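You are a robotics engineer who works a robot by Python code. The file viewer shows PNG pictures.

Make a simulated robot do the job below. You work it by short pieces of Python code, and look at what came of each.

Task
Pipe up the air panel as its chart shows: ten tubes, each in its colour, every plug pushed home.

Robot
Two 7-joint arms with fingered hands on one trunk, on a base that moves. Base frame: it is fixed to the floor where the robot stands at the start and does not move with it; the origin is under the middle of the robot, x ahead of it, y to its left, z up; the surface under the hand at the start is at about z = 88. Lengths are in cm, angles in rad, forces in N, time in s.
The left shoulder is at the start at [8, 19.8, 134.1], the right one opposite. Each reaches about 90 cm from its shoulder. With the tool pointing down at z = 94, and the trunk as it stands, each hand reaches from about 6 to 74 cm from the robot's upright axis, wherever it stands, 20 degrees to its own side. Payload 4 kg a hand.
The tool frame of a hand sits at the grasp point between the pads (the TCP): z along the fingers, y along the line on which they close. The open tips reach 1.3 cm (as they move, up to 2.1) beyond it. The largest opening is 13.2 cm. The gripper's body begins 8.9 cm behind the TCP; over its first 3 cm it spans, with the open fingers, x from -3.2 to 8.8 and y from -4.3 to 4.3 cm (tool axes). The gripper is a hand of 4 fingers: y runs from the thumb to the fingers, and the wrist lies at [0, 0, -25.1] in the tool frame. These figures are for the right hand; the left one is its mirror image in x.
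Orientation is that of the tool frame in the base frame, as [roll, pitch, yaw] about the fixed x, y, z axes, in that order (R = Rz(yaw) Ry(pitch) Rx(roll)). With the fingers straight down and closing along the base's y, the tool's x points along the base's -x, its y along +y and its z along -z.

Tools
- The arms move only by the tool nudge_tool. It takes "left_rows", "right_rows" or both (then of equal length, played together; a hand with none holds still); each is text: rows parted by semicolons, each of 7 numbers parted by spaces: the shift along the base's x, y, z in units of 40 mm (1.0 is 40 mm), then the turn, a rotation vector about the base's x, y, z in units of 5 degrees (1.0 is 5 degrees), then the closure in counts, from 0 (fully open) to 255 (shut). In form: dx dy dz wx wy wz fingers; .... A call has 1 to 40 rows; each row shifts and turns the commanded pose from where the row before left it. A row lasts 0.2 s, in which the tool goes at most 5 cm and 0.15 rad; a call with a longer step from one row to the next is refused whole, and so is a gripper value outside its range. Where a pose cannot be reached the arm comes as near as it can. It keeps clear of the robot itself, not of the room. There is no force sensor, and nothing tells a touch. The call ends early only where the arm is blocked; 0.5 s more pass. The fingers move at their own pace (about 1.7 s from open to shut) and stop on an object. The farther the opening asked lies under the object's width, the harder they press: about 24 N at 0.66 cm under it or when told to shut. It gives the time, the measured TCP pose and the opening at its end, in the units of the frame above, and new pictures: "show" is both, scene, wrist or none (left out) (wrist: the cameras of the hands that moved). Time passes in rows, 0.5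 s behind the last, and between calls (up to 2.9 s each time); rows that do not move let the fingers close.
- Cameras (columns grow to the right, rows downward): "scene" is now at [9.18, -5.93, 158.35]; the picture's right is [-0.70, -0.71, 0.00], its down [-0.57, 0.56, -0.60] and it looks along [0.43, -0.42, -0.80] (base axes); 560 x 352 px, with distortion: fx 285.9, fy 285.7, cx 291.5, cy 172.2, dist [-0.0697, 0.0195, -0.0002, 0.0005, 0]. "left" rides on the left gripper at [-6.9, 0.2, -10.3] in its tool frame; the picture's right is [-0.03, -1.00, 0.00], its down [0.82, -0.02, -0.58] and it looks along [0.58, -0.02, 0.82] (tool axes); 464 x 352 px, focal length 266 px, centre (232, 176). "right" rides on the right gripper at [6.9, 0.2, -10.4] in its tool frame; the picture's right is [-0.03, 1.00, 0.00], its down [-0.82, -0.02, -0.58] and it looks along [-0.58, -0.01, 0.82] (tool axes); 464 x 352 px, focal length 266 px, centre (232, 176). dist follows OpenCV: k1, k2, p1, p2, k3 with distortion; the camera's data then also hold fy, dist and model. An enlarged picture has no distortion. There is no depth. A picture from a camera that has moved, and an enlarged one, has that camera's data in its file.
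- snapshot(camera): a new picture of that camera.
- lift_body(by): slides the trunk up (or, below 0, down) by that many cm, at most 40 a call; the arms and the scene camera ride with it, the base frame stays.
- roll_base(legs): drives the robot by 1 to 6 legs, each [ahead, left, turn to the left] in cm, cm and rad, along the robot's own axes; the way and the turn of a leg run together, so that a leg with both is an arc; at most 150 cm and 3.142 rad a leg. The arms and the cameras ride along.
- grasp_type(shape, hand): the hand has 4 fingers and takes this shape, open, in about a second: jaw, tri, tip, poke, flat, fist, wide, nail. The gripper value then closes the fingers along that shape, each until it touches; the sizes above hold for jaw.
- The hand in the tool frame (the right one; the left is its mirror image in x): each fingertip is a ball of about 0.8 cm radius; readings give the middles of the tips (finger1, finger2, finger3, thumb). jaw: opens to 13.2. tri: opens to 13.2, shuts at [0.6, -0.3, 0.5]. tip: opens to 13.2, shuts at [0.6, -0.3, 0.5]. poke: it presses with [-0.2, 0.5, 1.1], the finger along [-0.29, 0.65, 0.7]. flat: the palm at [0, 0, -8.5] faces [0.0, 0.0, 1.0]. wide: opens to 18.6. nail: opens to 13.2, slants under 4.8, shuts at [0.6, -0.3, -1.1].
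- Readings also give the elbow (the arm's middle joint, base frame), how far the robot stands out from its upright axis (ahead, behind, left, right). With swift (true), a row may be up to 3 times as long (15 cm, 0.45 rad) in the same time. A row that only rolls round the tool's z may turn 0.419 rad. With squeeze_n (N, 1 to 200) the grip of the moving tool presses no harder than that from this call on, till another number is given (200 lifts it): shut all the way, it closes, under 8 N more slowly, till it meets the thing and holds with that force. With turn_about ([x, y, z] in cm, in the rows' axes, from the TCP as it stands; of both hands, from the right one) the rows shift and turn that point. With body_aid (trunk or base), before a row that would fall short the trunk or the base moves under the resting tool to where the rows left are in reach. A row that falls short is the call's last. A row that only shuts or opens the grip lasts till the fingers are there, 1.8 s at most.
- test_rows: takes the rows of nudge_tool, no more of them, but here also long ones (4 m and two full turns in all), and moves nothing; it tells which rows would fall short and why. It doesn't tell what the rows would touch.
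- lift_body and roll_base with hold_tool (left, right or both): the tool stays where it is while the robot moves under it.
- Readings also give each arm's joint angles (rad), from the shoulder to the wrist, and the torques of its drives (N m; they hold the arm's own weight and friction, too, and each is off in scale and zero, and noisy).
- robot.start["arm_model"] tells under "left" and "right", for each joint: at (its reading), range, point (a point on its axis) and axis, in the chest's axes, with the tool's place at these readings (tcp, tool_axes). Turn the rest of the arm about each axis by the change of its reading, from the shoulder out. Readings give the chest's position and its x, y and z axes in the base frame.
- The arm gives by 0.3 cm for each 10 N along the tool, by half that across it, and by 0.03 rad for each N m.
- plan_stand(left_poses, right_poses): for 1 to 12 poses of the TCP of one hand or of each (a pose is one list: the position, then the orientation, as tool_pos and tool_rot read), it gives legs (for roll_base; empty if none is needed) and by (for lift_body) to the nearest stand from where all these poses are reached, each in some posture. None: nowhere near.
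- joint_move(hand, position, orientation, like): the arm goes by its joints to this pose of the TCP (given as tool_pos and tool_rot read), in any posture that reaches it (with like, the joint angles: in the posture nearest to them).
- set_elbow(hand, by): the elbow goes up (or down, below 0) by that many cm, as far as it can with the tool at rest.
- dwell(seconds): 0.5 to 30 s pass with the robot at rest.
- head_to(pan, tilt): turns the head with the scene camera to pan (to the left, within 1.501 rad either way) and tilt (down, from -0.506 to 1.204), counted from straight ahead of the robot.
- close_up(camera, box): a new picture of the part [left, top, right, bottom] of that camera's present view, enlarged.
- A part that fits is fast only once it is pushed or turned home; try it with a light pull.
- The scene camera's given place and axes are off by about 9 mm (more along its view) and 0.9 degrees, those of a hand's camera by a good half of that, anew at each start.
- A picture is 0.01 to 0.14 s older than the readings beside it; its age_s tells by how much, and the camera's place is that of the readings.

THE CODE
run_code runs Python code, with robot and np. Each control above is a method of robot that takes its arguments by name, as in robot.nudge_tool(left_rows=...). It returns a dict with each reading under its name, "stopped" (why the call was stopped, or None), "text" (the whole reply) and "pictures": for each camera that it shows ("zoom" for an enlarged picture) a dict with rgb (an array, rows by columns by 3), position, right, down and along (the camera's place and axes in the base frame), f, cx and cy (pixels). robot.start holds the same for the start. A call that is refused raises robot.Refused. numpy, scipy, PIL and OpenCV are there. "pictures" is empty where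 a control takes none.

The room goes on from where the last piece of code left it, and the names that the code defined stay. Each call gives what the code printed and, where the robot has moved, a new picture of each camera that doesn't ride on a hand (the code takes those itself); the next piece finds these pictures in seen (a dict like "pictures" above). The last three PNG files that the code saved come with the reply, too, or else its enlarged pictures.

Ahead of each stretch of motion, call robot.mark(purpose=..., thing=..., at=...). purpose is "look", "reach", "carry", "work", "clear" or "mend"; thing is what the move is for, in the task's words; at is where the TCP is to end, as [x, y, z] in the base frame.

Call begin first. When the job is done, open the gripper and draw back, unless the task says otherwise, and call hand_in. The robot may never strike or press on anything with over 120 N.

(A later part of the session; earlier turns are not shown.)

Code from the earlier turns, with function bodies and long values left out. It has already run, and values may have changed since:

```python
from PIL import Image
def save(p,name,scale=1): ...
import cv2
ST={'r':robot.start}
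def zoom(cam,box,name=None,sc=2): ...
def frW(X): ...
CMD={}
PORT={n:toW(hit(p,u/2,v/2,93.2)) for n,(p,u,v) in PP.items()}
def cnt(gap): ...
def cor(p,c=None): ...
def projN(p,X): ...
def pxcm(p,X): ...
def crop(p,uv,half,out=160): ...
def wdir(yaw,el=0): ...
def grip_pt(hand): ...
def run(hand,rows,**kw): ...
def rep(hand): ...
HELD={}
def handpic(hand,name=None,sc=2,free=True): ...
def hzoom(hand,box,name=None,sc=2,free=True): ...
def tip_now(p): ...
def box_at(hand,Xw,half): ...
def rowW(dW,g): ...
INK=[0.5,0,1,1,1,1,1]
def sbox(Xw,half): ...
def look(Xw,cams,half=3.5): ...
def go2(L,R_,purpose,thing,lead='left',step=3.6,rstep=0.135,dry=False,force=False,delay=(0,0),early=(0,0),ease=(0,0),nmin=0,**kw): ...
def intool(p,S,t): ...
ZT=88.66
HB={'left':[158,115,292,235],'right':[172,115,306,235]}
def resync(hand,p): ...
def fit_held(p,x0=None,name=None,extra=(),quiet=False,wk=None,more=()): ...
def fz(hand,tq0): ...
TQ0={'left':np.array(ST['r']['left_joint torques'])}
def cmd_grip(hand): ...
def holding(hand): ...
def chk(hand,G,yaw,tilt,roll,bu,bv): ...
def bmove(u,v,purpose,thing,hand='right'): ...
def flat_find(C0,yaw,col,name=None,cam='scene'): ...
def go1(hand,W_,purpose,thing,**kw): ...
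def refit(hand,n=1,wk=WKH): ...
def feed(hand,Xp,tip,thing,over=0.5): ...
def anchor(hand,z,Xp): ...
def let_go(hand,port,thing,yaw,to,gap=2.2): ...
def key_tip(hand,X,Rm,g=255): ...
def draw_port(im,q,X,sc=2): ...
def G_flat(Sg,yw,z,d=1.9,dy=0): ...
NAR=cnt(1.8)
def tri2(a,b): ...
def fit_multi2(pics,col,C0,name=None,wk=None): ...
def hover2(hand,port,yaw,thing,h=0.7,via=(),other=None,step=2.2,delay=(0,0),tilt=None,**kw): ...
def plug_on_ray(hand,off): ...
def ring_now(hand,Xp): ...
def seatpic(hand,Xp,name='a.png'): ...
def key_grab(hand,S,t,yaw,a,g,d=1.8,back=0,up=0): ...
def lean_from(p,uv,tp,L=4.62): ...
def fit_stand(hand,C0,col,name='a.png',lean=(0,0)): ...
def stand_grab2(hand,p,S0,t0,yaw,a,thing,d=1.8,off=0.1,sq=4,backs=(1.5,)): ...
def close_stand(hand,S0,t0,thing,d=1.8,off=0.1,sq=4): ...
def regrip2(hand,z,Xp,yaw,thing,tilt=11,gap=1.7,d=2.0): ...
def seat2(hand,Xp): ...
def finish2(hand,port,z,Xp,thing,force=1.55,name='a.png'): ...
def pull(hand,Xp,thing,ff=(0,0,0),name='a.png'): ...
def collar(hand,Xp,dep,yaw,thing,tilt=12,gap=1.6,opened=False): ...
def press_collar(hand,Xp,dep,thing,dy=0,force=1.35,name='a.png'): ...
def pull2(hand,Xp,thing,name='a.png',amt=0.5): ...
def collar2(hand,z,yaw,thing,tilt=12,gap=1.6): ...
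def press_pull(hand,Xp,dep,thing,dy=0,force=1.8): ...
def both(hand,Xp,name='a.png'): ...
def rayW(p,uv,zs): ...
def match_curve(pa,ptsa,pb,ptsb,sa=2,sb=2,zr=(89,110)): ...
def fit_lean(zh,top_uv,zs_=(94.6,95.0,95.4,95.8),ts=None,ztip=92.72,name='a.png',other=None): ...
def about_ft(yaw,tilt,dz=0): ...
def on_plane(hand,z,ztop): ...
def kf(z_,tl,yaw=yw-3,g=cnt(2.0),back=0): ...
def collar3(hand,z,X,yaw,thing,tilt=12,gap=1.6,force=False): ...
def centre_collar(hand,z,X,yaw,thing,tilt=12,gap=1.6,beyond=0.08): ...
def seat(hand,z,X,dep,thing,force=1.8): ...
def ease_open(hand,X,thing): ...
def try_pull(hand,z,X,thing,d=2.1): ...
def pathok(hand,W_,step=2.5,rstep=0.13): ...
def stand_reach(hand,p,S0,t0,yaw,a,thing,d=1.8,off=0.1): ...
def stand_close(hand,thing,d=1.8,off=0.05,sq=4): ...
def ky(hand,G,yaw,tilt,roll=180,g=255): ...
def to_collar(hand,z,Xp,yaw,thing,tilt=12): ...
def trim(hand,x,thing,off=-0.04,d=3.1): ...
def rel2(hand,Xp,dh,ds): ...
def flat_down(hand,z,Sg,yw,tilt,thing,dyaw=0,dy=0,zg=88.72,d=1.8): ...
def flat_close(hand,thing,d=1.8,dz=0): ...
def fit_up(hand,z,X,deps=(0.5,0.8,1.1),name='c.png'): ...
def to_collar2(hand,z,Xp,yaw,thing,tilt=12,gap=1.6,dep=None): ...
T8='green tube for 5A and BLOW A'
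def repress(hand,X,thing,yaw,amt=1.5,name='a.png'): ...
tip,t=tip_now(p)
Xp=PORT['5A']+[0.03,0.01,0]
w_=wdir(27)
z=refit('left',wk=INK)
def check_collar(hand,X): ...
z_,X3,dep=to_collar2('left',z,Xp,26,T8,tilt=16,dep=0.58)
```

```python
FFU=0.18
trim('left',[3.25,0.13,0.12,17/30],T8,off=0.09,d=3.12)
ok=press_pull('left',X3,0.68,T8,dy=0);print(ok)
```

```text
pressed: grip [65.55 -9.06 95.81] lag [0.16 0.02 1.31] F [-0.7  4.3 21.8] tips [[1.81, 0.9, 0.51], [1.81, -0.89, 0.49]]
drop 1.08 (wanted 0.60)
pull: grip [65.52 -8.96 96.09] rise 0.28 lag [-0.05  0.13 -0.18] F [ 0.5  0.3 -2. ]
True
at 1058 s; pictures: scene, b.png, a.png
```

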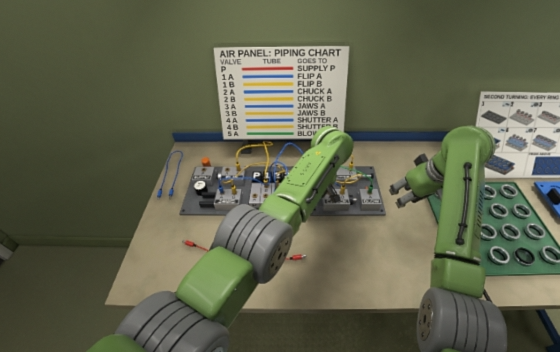

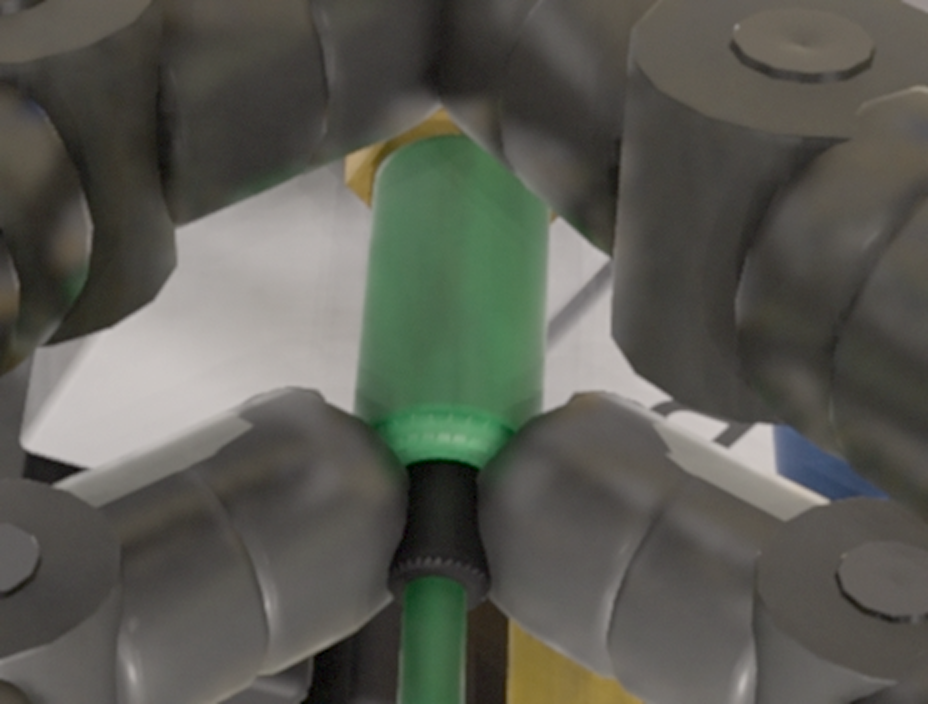

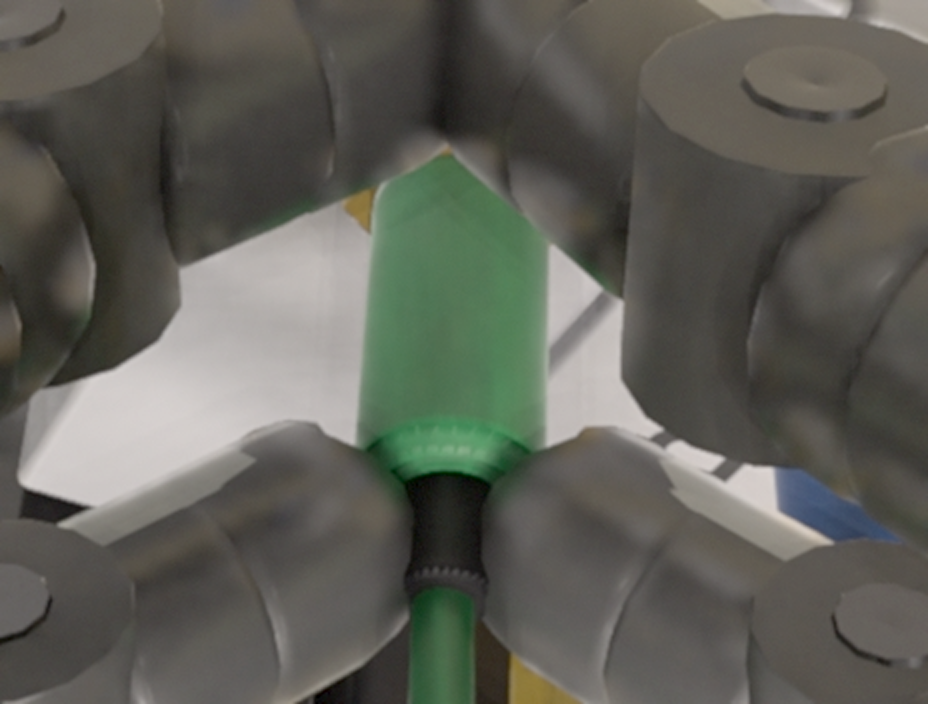

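```python
W_=let_go('left','5A',T8,26,np.array([58,-8,104.]),gap=1.8);seatpic('left',X3)
def seats(hand,names,name='b.png',half=1.3):
    ims=[]
    for n in names:
        X=PORT[n];zt=look(X+[0,0,0.2],[hand],half)[0];q=cor(zt);c=projN(q,frW(X))[0];k=pxcm(q,frW(X));im,_=crop(zt,c,half*k,360);im=np.clip(255*(im/255.)**0.6,0,255).astype(np.uint8);cv2.putText(im,'%s %.2f'%(n,q['along'][2]),(4,18),0,0.6,(0,255,255),2);ims.append(im)
    while len(ims)%3 and len(ims)>3: ims.append(ims[0]*0)
    Image.fromarray(np.vstack([np.hstack(ims[i:i+3]) for i in range(0,len(ims),3)])).save(name)
seats('left',['4B','CA','CB'])
```

```text
-0.6233709654063887 199.32657592289024
at 1059 s; pictures: scene, a.png, b.png
```

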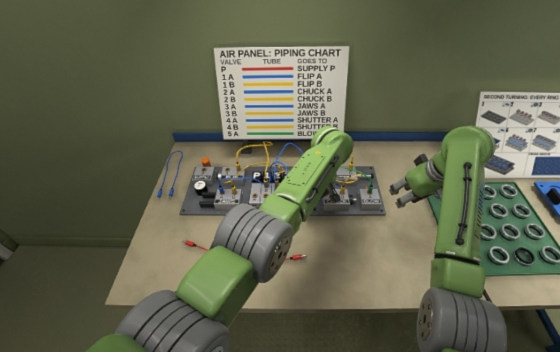

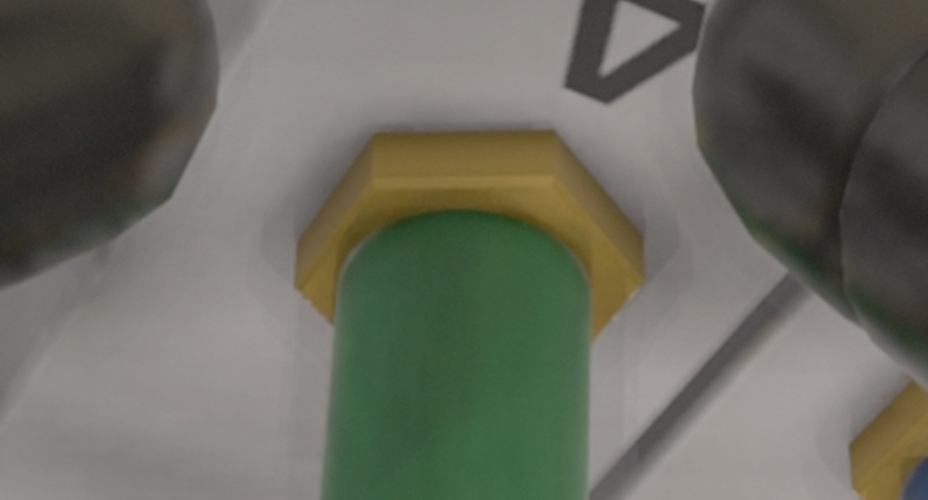

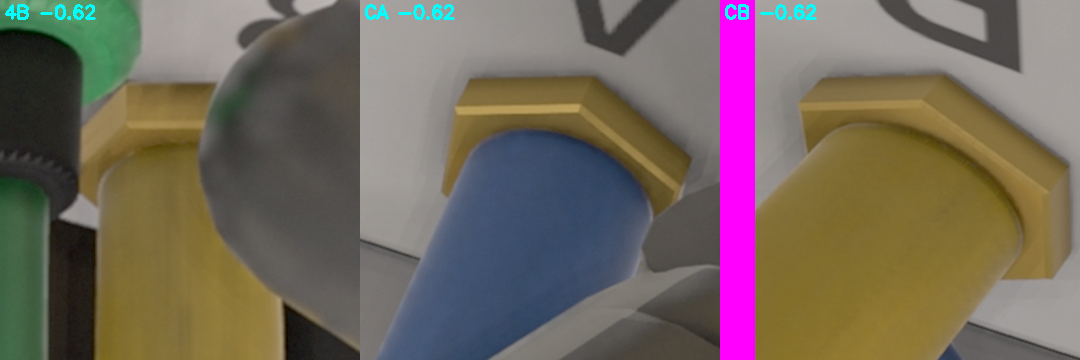

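```python
T9='blue tube for 1A and FLIP A';g=cmd_grip('left')
for bu,bv in [(4.8,10),(4.8,16),(3,16)]:
    print(bu,bv,[chk('left',*a,bu,bv) for a in [([72.3,37.2,88.8],5,-2,180),([57,33,88.8],50,-2,180),([56,26,88.8],-100,20,0),([56,26,88.8],-100,68,0),([56,26,88.8],-80,68,0),([57,14,134.5],-75,134,5)]],chk('right',[55,17,91],50,16,180,bu,bv))
L_=[ky('left',g-1.4*wdir(26)+[0,0,1.2],26,17,180,cnt(1.8)),ky('left',g-5*wdir(26)+[0,0,4.5],18,17,180,cnt(1.8)),ky('left',[56,-4,105],5,14,180,NAR)]
go1('left',L_,'clear',T8,step=2.0,rstep=0.12)
zz=zoom('scene',sbox(np.array([70,-10,97.]),22),'b.png',2);seats('left',['5A','4A','3A','2A','3B','2B'],'a.png')
```

```text
4.8 10 [(False, array([ 63.,  29.,  37.,  24., 121.,  81.])), (False, array([ 49.,  14.,  21.,  21., 110.,  99.])), (False, array([ 50.,  14.,  22.,  21., 111., 100.])), (False, array([ 63.,  24.,  30.,  29., 114., 106.])), (False, array([ 57.,  15.,  21.,  26., 111.,  96.])), (False, array([ 43.,  10.,  18.,  21., 109.,  70.]))] (False, array([ 47.,  12.,  18.,  14., 109.,  86.]))
4.8 16 [(False, array([ 63.,  29.,  36.,  21., 121.,  80.])), (False, array([ 49.,  14.,  21.,  19., 110.,  99.])), (False, array([ 50.,  14.,  22.,  19., 111.,  97.])), (False, array([ 61.,  22.,  29.,  26., 114., 100.])), (False, array([ 55.,  12.,  19.,  24., 110.,  91.])), (False, array([ 43.,  10.,  18.,  19., 109.,  64.]))] (False, array([ 45.,  10.,  17.,  16., 108.,  89.]))
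3 16 [(True, array([ 64.,  31.,  39.,  21., 123.,  76.])), (False, array([ 51.,  15.,  23.,  19., 111.,  97.])), (False, array([ 52.,  16.,  24.,  19., 112.,  96.])), (False, array([ 63.,  24.,  30.,  26., 114., 100.])), (False, array([ 56.,  14.,  21.,  24., 111.,  89.])), (False, array([ 45.,  12.,  19.,  19., 109.,  65.]))] (False, array([ 46.,  11.,  18.,  16., 109.,  88.]))
left t 1061.8 grip [ 55.93  -3.95 104.8 ] ytr [  3.4  13.7 178.9] gap 1.9 meas-cmd [-0.07  0.07 -0.19] tq [-0.44, 14.75, 11.9, 4.86, 0.2, -0.07, 0.07]
at 1062 s; pictures: scene, b.png, a.png
```

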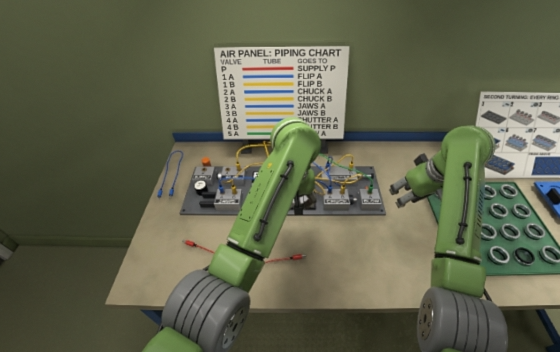

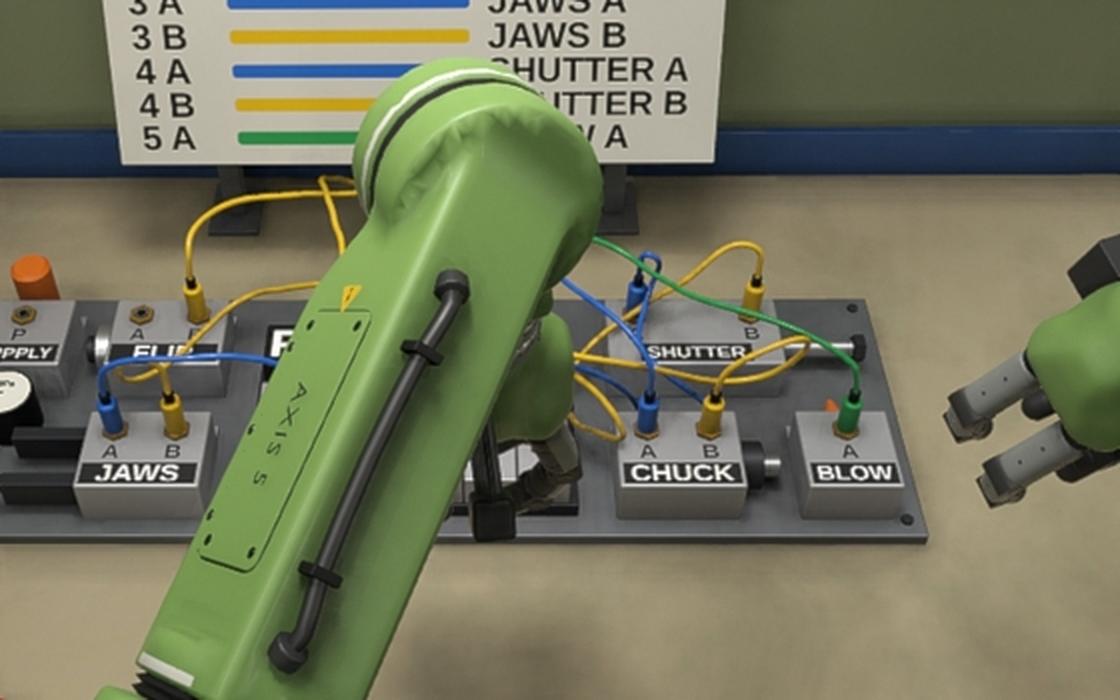

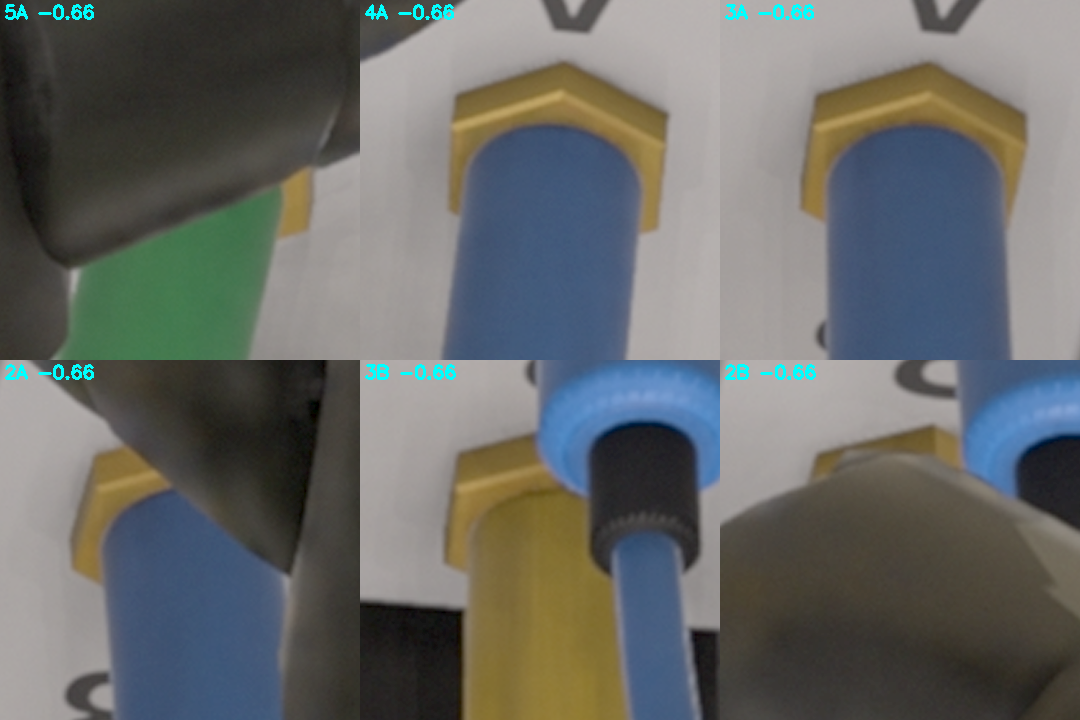

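```python
bmove(4.7,13,'reach',T9,hand='left')
zs=zoom('scene',sbox(np.array([68,35,88.5]),20),'a.png',2)
Sg,yw=flat_find(np.array([70.7,37.5,ZT]),-175,'b','b.png');print(Sg,yw)
```

```text
base [  4.72  12.96 136.34] [13.75, -13.01, -0.427]
plug [71.02 37.79 88.66] yaw -174.3 res 0.012
[69.73 37.66 88.66] -174.2614752849021
at 1064 s; pictures: scene, a.png, b.png
```

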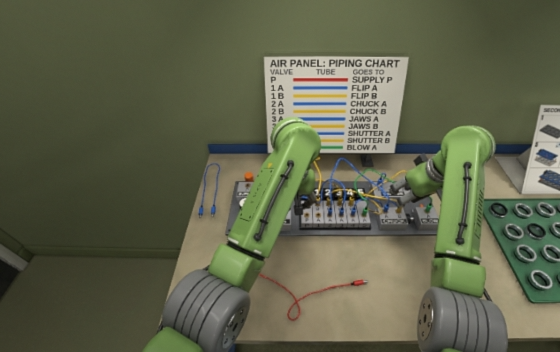

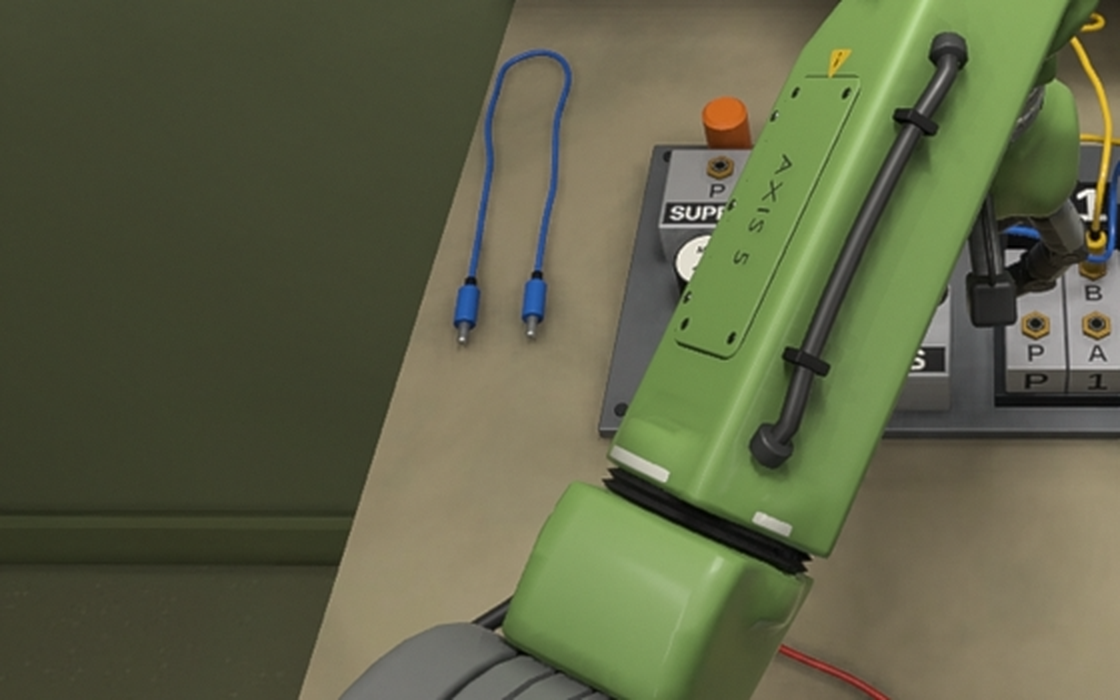

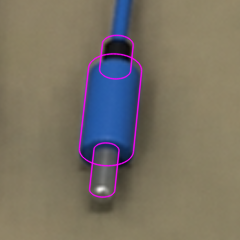

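```python
L_=[ky('left',[64,26,104],5,6,180,NAR),ky('left',[69,36.5,97],6,0,180,NAR),ky('left',G_flat(Sg,yw,91.0,d=1.5),yw+180,-3,180,NAR)]
R_=[ky('right',[57,-12,104],30,18,180,cnt(2.1))]
print(pathok('left',L_));r=go2(L_,R_,'reach',T9,lead='left',step=2.8,rstep=0.1)
z=hzoom('left',box_at('left',Sg-wdir(yw),3.8));fit_held(z,intool(z,Sg,wdir(yw)),'a.png');S,t=on_plane('left',z,ZT-0.28);print(S,t,np.degrees(np.arctan2(t[1],t[0])))
zs=zoom('scene',sbox(np.array([52,22,88.5]),20),'b.png',2)
```

```text
(False, 16, 'Dmax 62 outmin 20.3 bend 112')
left t 1068.2 grip [71.16 37.58 90.8 ] ytr [-171.     2.8    3. ] gap 1.9 meas-cmd [-0.07 -0.24 -0.2 ] tq [-0.21, 19.34, 11.8, 5.43, 0.23, -0.11, 0.11]
right t 1068.2 grip [ 57.05 -12.18 104.07] ytr [ 30.1  17.7 179.9] gap 2.2 meas-cmd [ 0.05 -0.18  0.08] tq [0.06, 10.27, 12.29, 5.63, 0.17, 0.23, -0.04]
in tool: d 1.45 off 2.21 y -0.16 a 87.3 b -0.3
left held: d 1.45 off 1.95 y -0.18 a 88.5 b -0.1 q 0.61
in tool: d 1.28 off 2.26 y -0.18 a 88.5 b -0.1
[69.86 37.69 88.63] [-0.99 -0.1   0.02] -174.07746508604492
at 1068 s; pictures: scene, a.png, b.png
```

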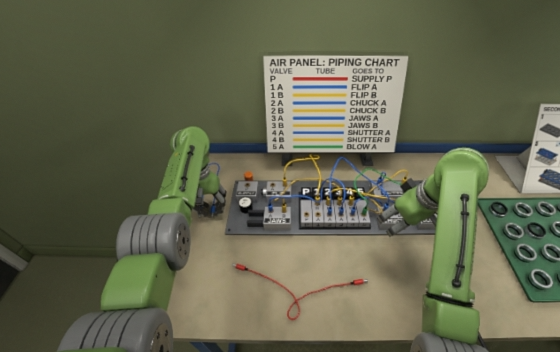

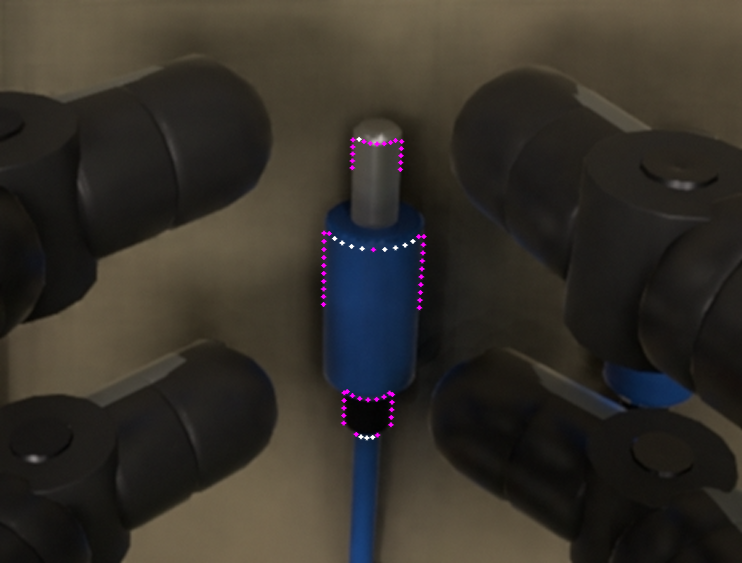

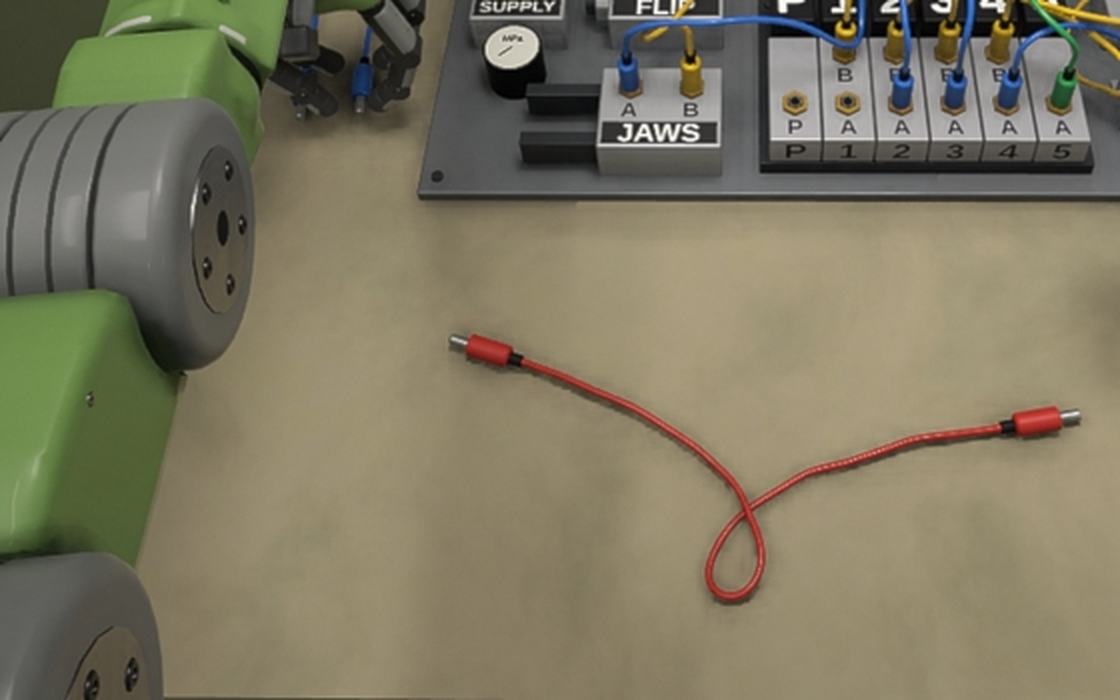

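```python
Sg=np.r_[S[:2],ZT];yw=-174.;resync('left',z);tq=np.array(ST['r']['left_joint torques'])
r=go1('left',[ky('left',G_flat(Sg,yw,89.5,d=1.55),6,-4,180,NAR),ky('left',G_flat(Sg,yw,88.75,d=1.55),6,-4,180,NAR)],'reach',T9,step=0.9)
z=hzoom('left',[160,105,310,250]);fit_held(z,intool(z,Sg,wdir(yw)),'a.png');print('F',fz('left',tq).round(1));on_plane('left',z,ZT-0.28);x=HELD['left']['x']
if x[1]<0.35 and abs(x[2])<0.45:
    run('left',[rowW([0,0,-0.05],255)],squeeze_n=3);z=hzoom('left',[160,105,310,250],'b.png',free=False);print(ST['r']['left_fingertips'],holding('left'))
```

```text
left t 1069.3 grip [71.36 37.84 88.88] ytr [-172.7    3.8    1.4] gap 1.91 meas-cmd [-0.04 -0.01  0.13] tq [0.59, 19.02, 10.87, 5.07, 0.19, 0.03, 0.02]
in tool: d 1.55 off 0.20 y -0.03 a 86.2 b -0.0
left held: d 1.73 off 0.09 y -0.03 a 86.8 b -0.3 q 0.57
F [-0.9 -0.6  2.3]
in tool: d 1.65 off 0.24 y -0.04 a 86.8 b -0.3
[[-1.74, 0.65, 0.55], [1.86, 1.31, 0.49], [1.78, -1.17, 0.46], [-1.77, -0.78, 0.45]] True
at 1070 s; pictures: scene, a.png, b.png
```

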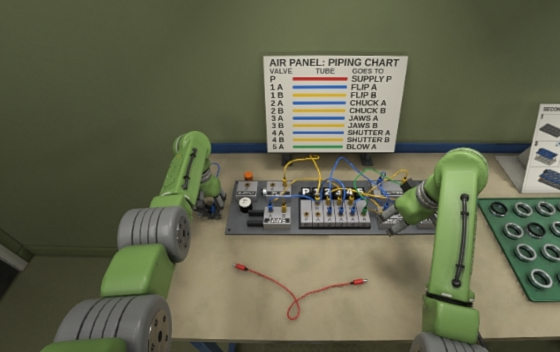

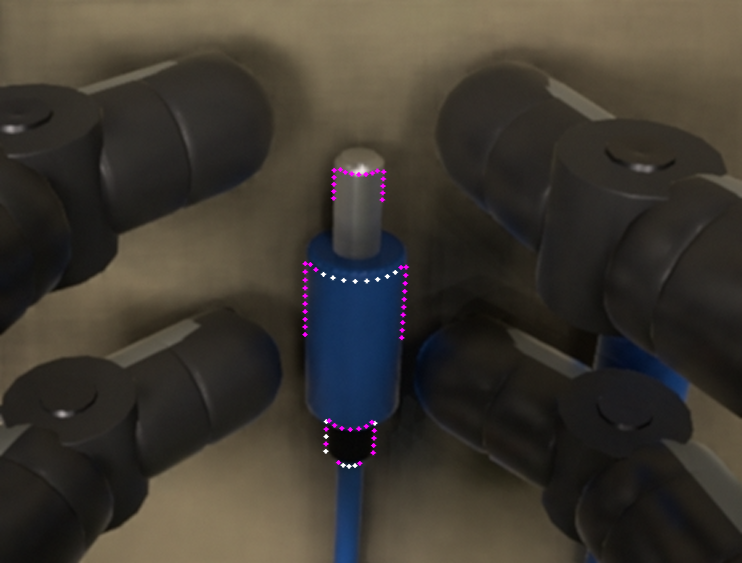

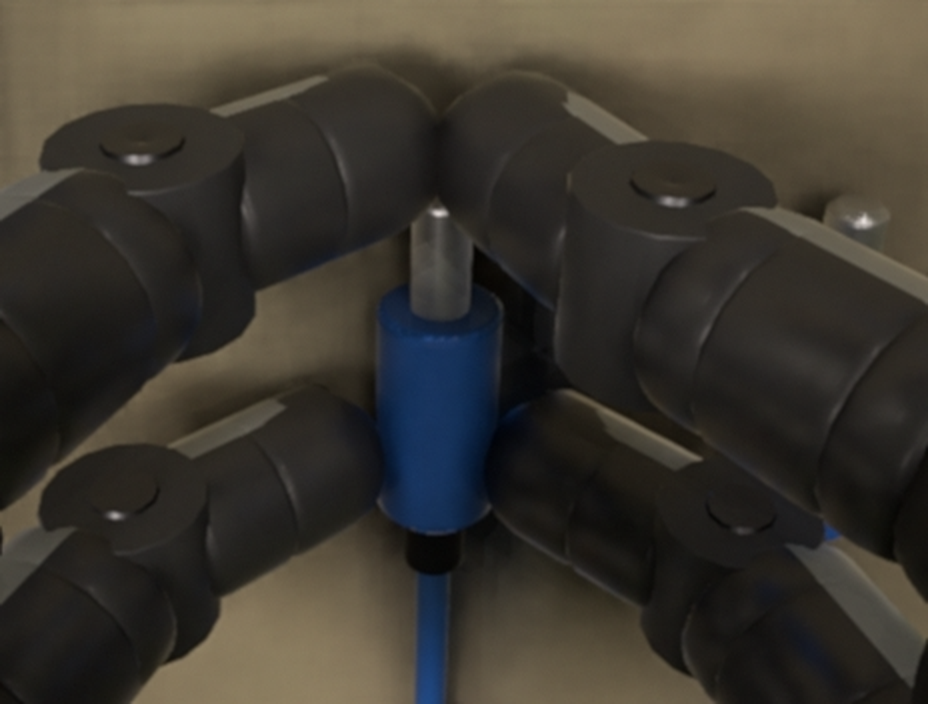

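```python
L_=[ky('left',[68,37.8,89.4],-174,5,0),ky('left',[61,38,89.4],-160,6,0),ky('left',[56.5,36.3,89.3],-128,8,0),ky('left',[55.5,33,88.85],-95,10,0)]
print(pathok('left',L_));r=go1('left',L_,'carry',T9,step=1.6,rstep=0.12)
z=hzoom('left',[160,105,310,250],free=False);fit_held(z,[1.65,0.2,0,82/30,0],'a.png');print(tip_now(z),ST['r']['left_fingertips']);zs=zoom('scene',sbox(np.array([66,35,88.5]),20),'b.png',2)
```

```text
(False, 15, 'Dmax 62 outmin 13.2 bend 104')
left t 1074.3 grip [55.44 33.13 89.38] ytr [-93.9   9.5   0.9] gap 0.17 meas-cmd [-0.06  0.12  0.52] tq [-0.83, 7.32, 7.56, 2.6, 0.84, 0.2, 0.01]
left held: d 1.19 off 0.84 y -0.02 a 91.4 b -1.9 q 0.44
(array([55.13, 30.56, 89.09]), array([-0.11, -0.98,  0.19])) [[-1.87, 0.57, 0.46], [1.81, 0.8, 0.43], [1.78, -0.77, 0.46], [-1.84, -0.52, 0.51]]
at 1079 s; pictures: scene, a.png, b.png
```

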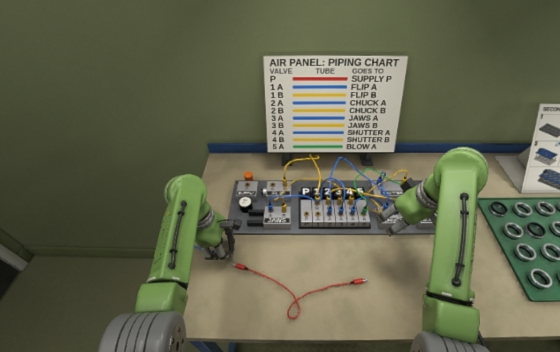

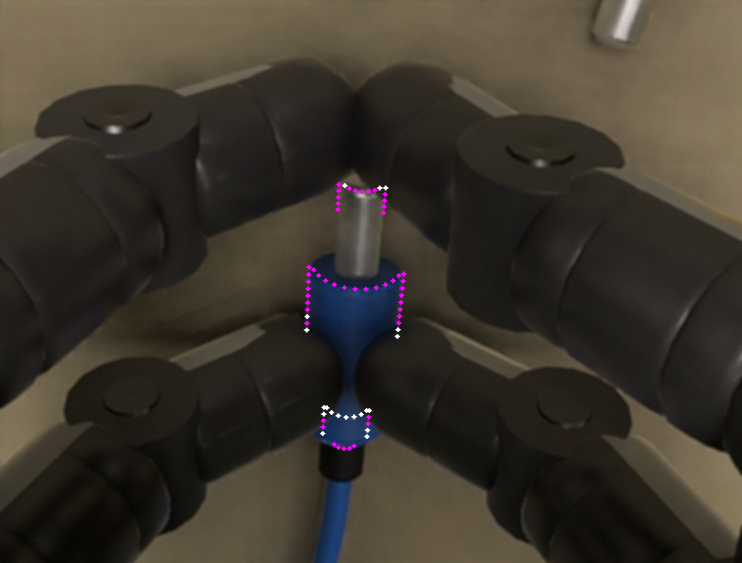

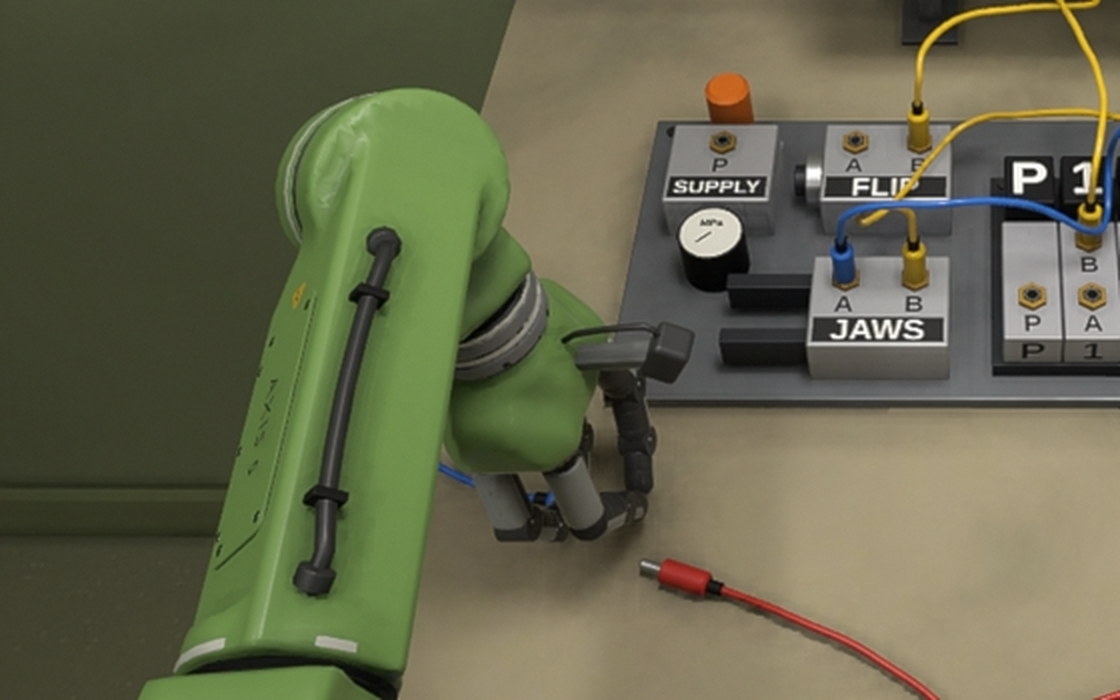

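```python
handpic('left','a.png',2,free=False);p=robot.snapshot(camera='scene')['pictures']['scene'];zoom('scene',[100,140,300,300],'b.png',2);
```

```text
at 1084 s; pictures: a.png, b.png
```

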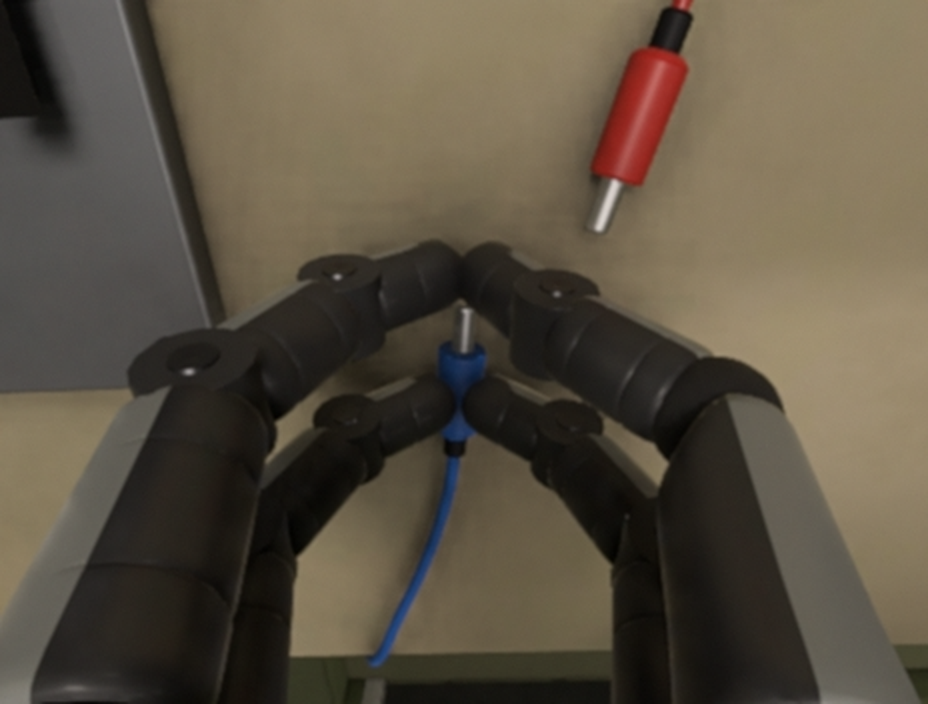

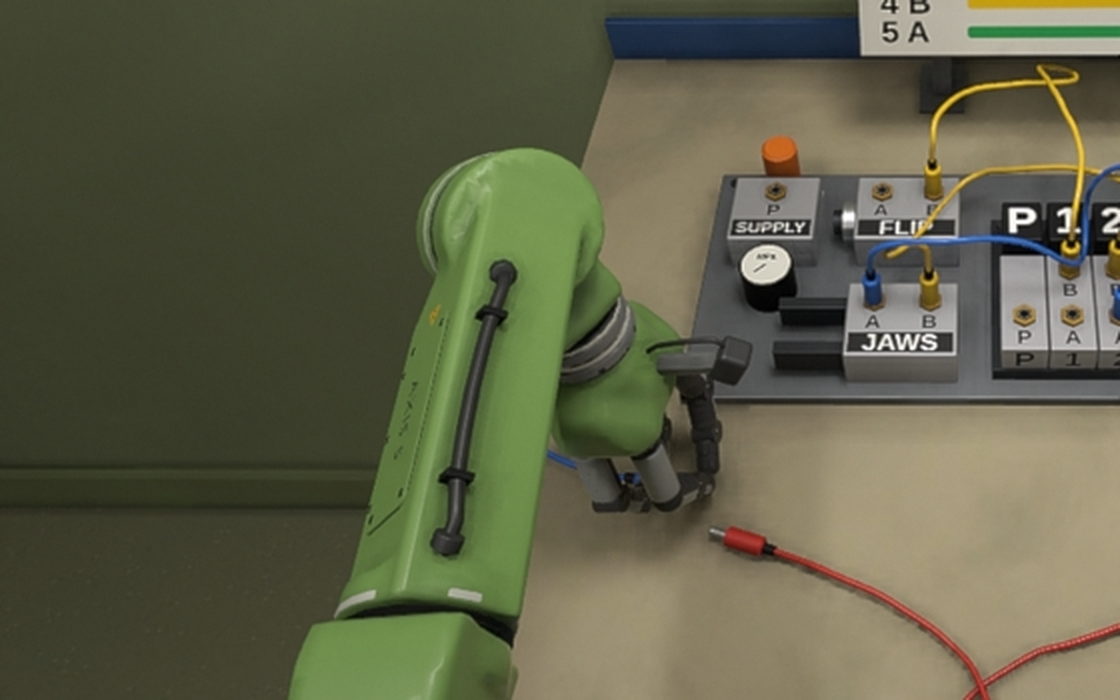

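```python
handpic('right','a.png',2);hzoom('left',[120,250,330,352],'b.png',free=False);print(fz('left',tq),ST['r']['left_fingertips'],[cnt(x) for x in (0.33,0.66,0.85,1.0)])
```

```text
[ 1.01  4.35 11.34] [[-1.87, 0.57, 0.46], [1.81, 0.8, 0.43], [1.78, -0.77, 0.46], [-1.84, -0.52, 0.51]] [249, 242, 239, 236]
at 1088 s; pictures: a.png, b.png
```

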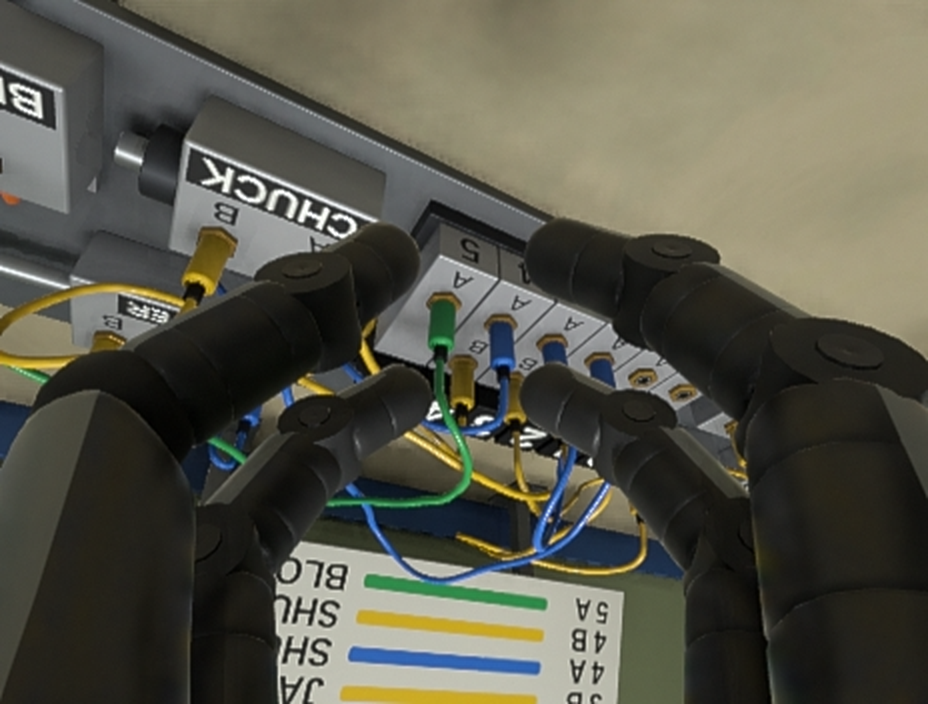

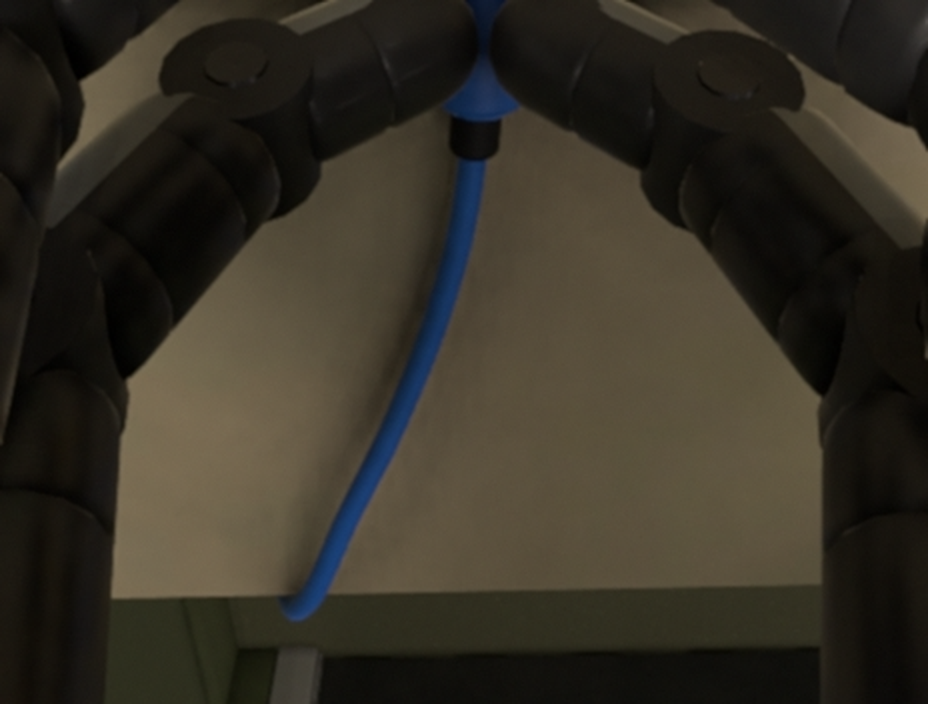

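```python
robot.mark(purpose='mend',thing=T9,at=list((CMD['left'][0]-[0,0,0.1]).round(1)))
run('left',[rowW([0,0,-0.05],248),rowW([0,0,-0.12],241)],squeeze_n=4);rep('left');print(ST['r']['left_fingertips'],fz('left',tq))
z=hzoom('left',[160,105,310,250],'a.png',free=False)
```

```text
left t 1089.7 grip [55.36 32.94 89.16] ytr [-95.1   9.6  -0.2] gap 0.58 meas-cmd [-0.14 -0.07  0.47] tq [-0.38, 10.81, 10.75, 4.94, 0.3, -0.15, -0.03]
[[-1.76, 1.15, 0.65], [1.82, 1.34, 0.57], [1.74, -1.14, 0.49], [-1.8, -1.19, 0.61]] [1.52 1.33 3.82]
at 1091 s; pictures: scene, a.png
```

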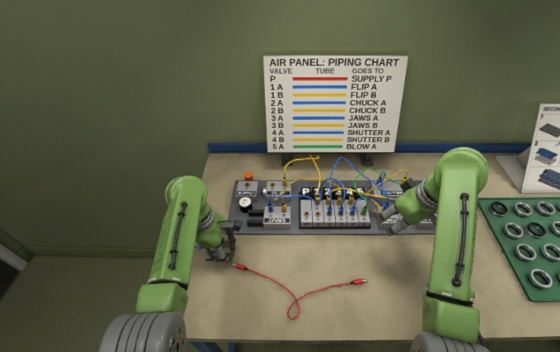

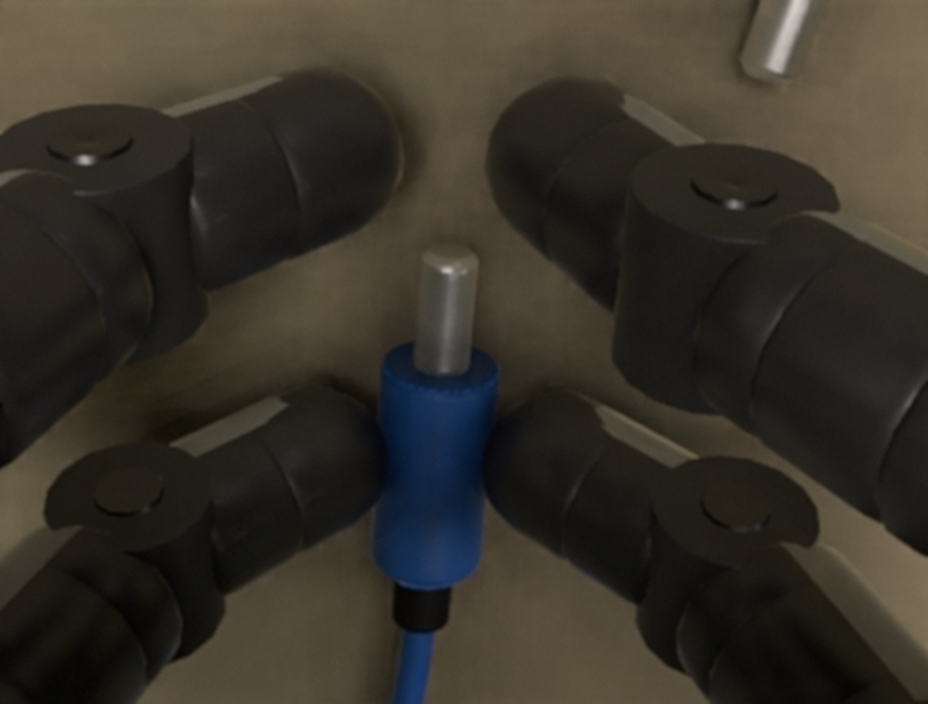

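```python
run('left',[rowW([0,0,-0.2],239),rowW([0,0,-0.05],239),rowW([0,0,0],255)],squeeze_n=4);rep('left');print(ST['r']['left_fingertips'],fz('left',tq))
z=hzoom('left',[160,105,310,250],'a.png',free=False);g=grip_pt('left');print(g,cmd_grip('left'))
```

```text
left t 1094.8 grip [55.5  32.89 88.91] ytr [-93.7   9.6   1.2] gap 0.28 meas-cmd [ 0.   -0.12  0.47] tq [0.42, 6.78, 7.65, 3.35, 0.28, -0.01, 0.01]
[[-1.81, 0.66, 0.51], [1.73, 1.21, 0.41], [1.74, -1.14, 0.49], [-1.71, -0.78, 0.56]] [ 0.49  1.93 11.1 ]
[55.5  32.89 88.91] [55.5  33.   88.43]
at 1095 s; pictures: scene, a.png
```

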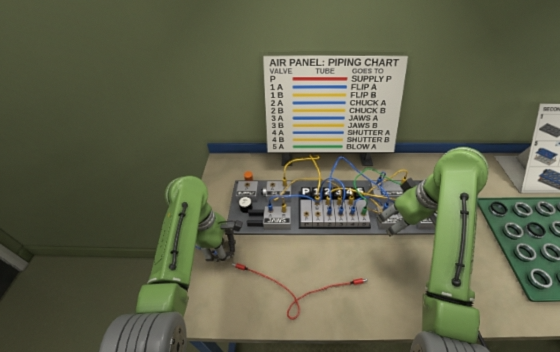

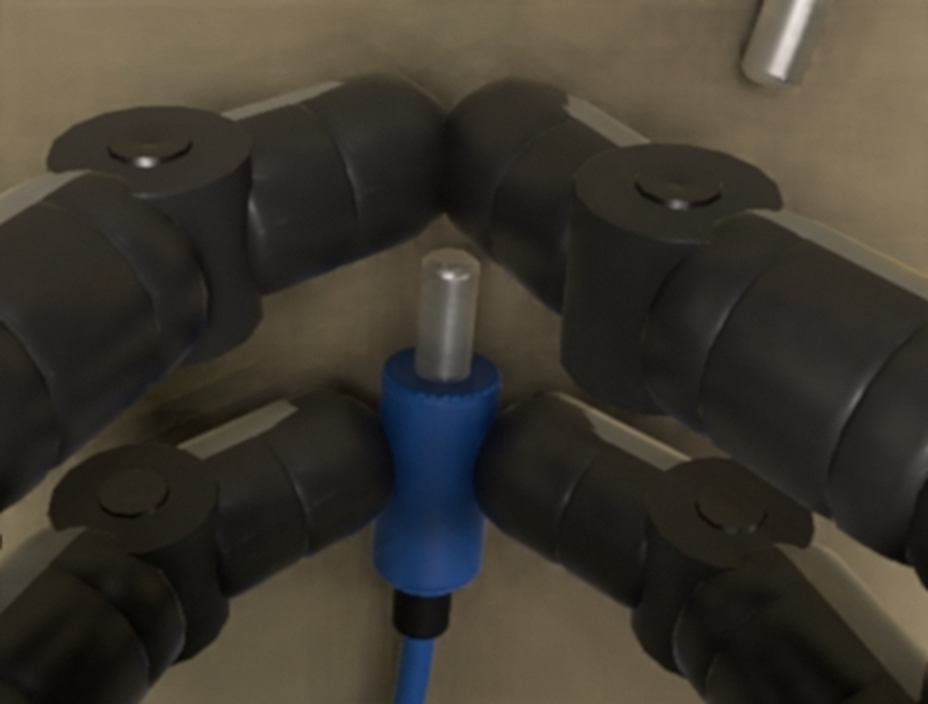

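```python
import inspect
rep('left');rep('right')
p=robot.snapshot(camera='scene')['pictures']['scene'];save(p,'a.png',2)
z=zoom('scene',[0,60,240,300],'b.png',2)
handpic('left','c.png',2,free=False);print(HELD['left'],ST['r']['left_fingertips'])
```

```text
left t 1094.8 grip [55.5  32.89 88.91] ytr [-93.7   9.6   1.2] gap 0.28 meas-cmd [ 0.   -0.12  0.47] tq [0.42, 6.78, 7.65, 3.35, 0.28, -0.01, 0.01]
right t 1094.8 grip [ 56.96 -12.18 103.99] ytr [ 30.3  17.8 179.7] gap 2.2 meas-cmd [-0.04 -0.18  0.  ] tq [-0.07, 9.96, 12.83, 5.56, 0.2, 0.3, -0.03]
{'x': array([ 1.19,  0.84, -0.02,  3.05, -0.06]), 'S': array([ 0.59, -0.06,  1.31]), 't': array([-1.  , -0.03, -0.03]), 'tip': array([-0.69, -0.1 ,  1.28]), 'sc': np.float64(30.676352145375237), 'q': np.float64(0.4382336020767891)} [[-1.81, 0.66, 0.51], [1.73, 1.21, 0.41], [1.74, -1.14, 0.49], [-1.71, -0.78, 0.56]]
at 1095 s; pictures: a.png, b.png, c.png
```

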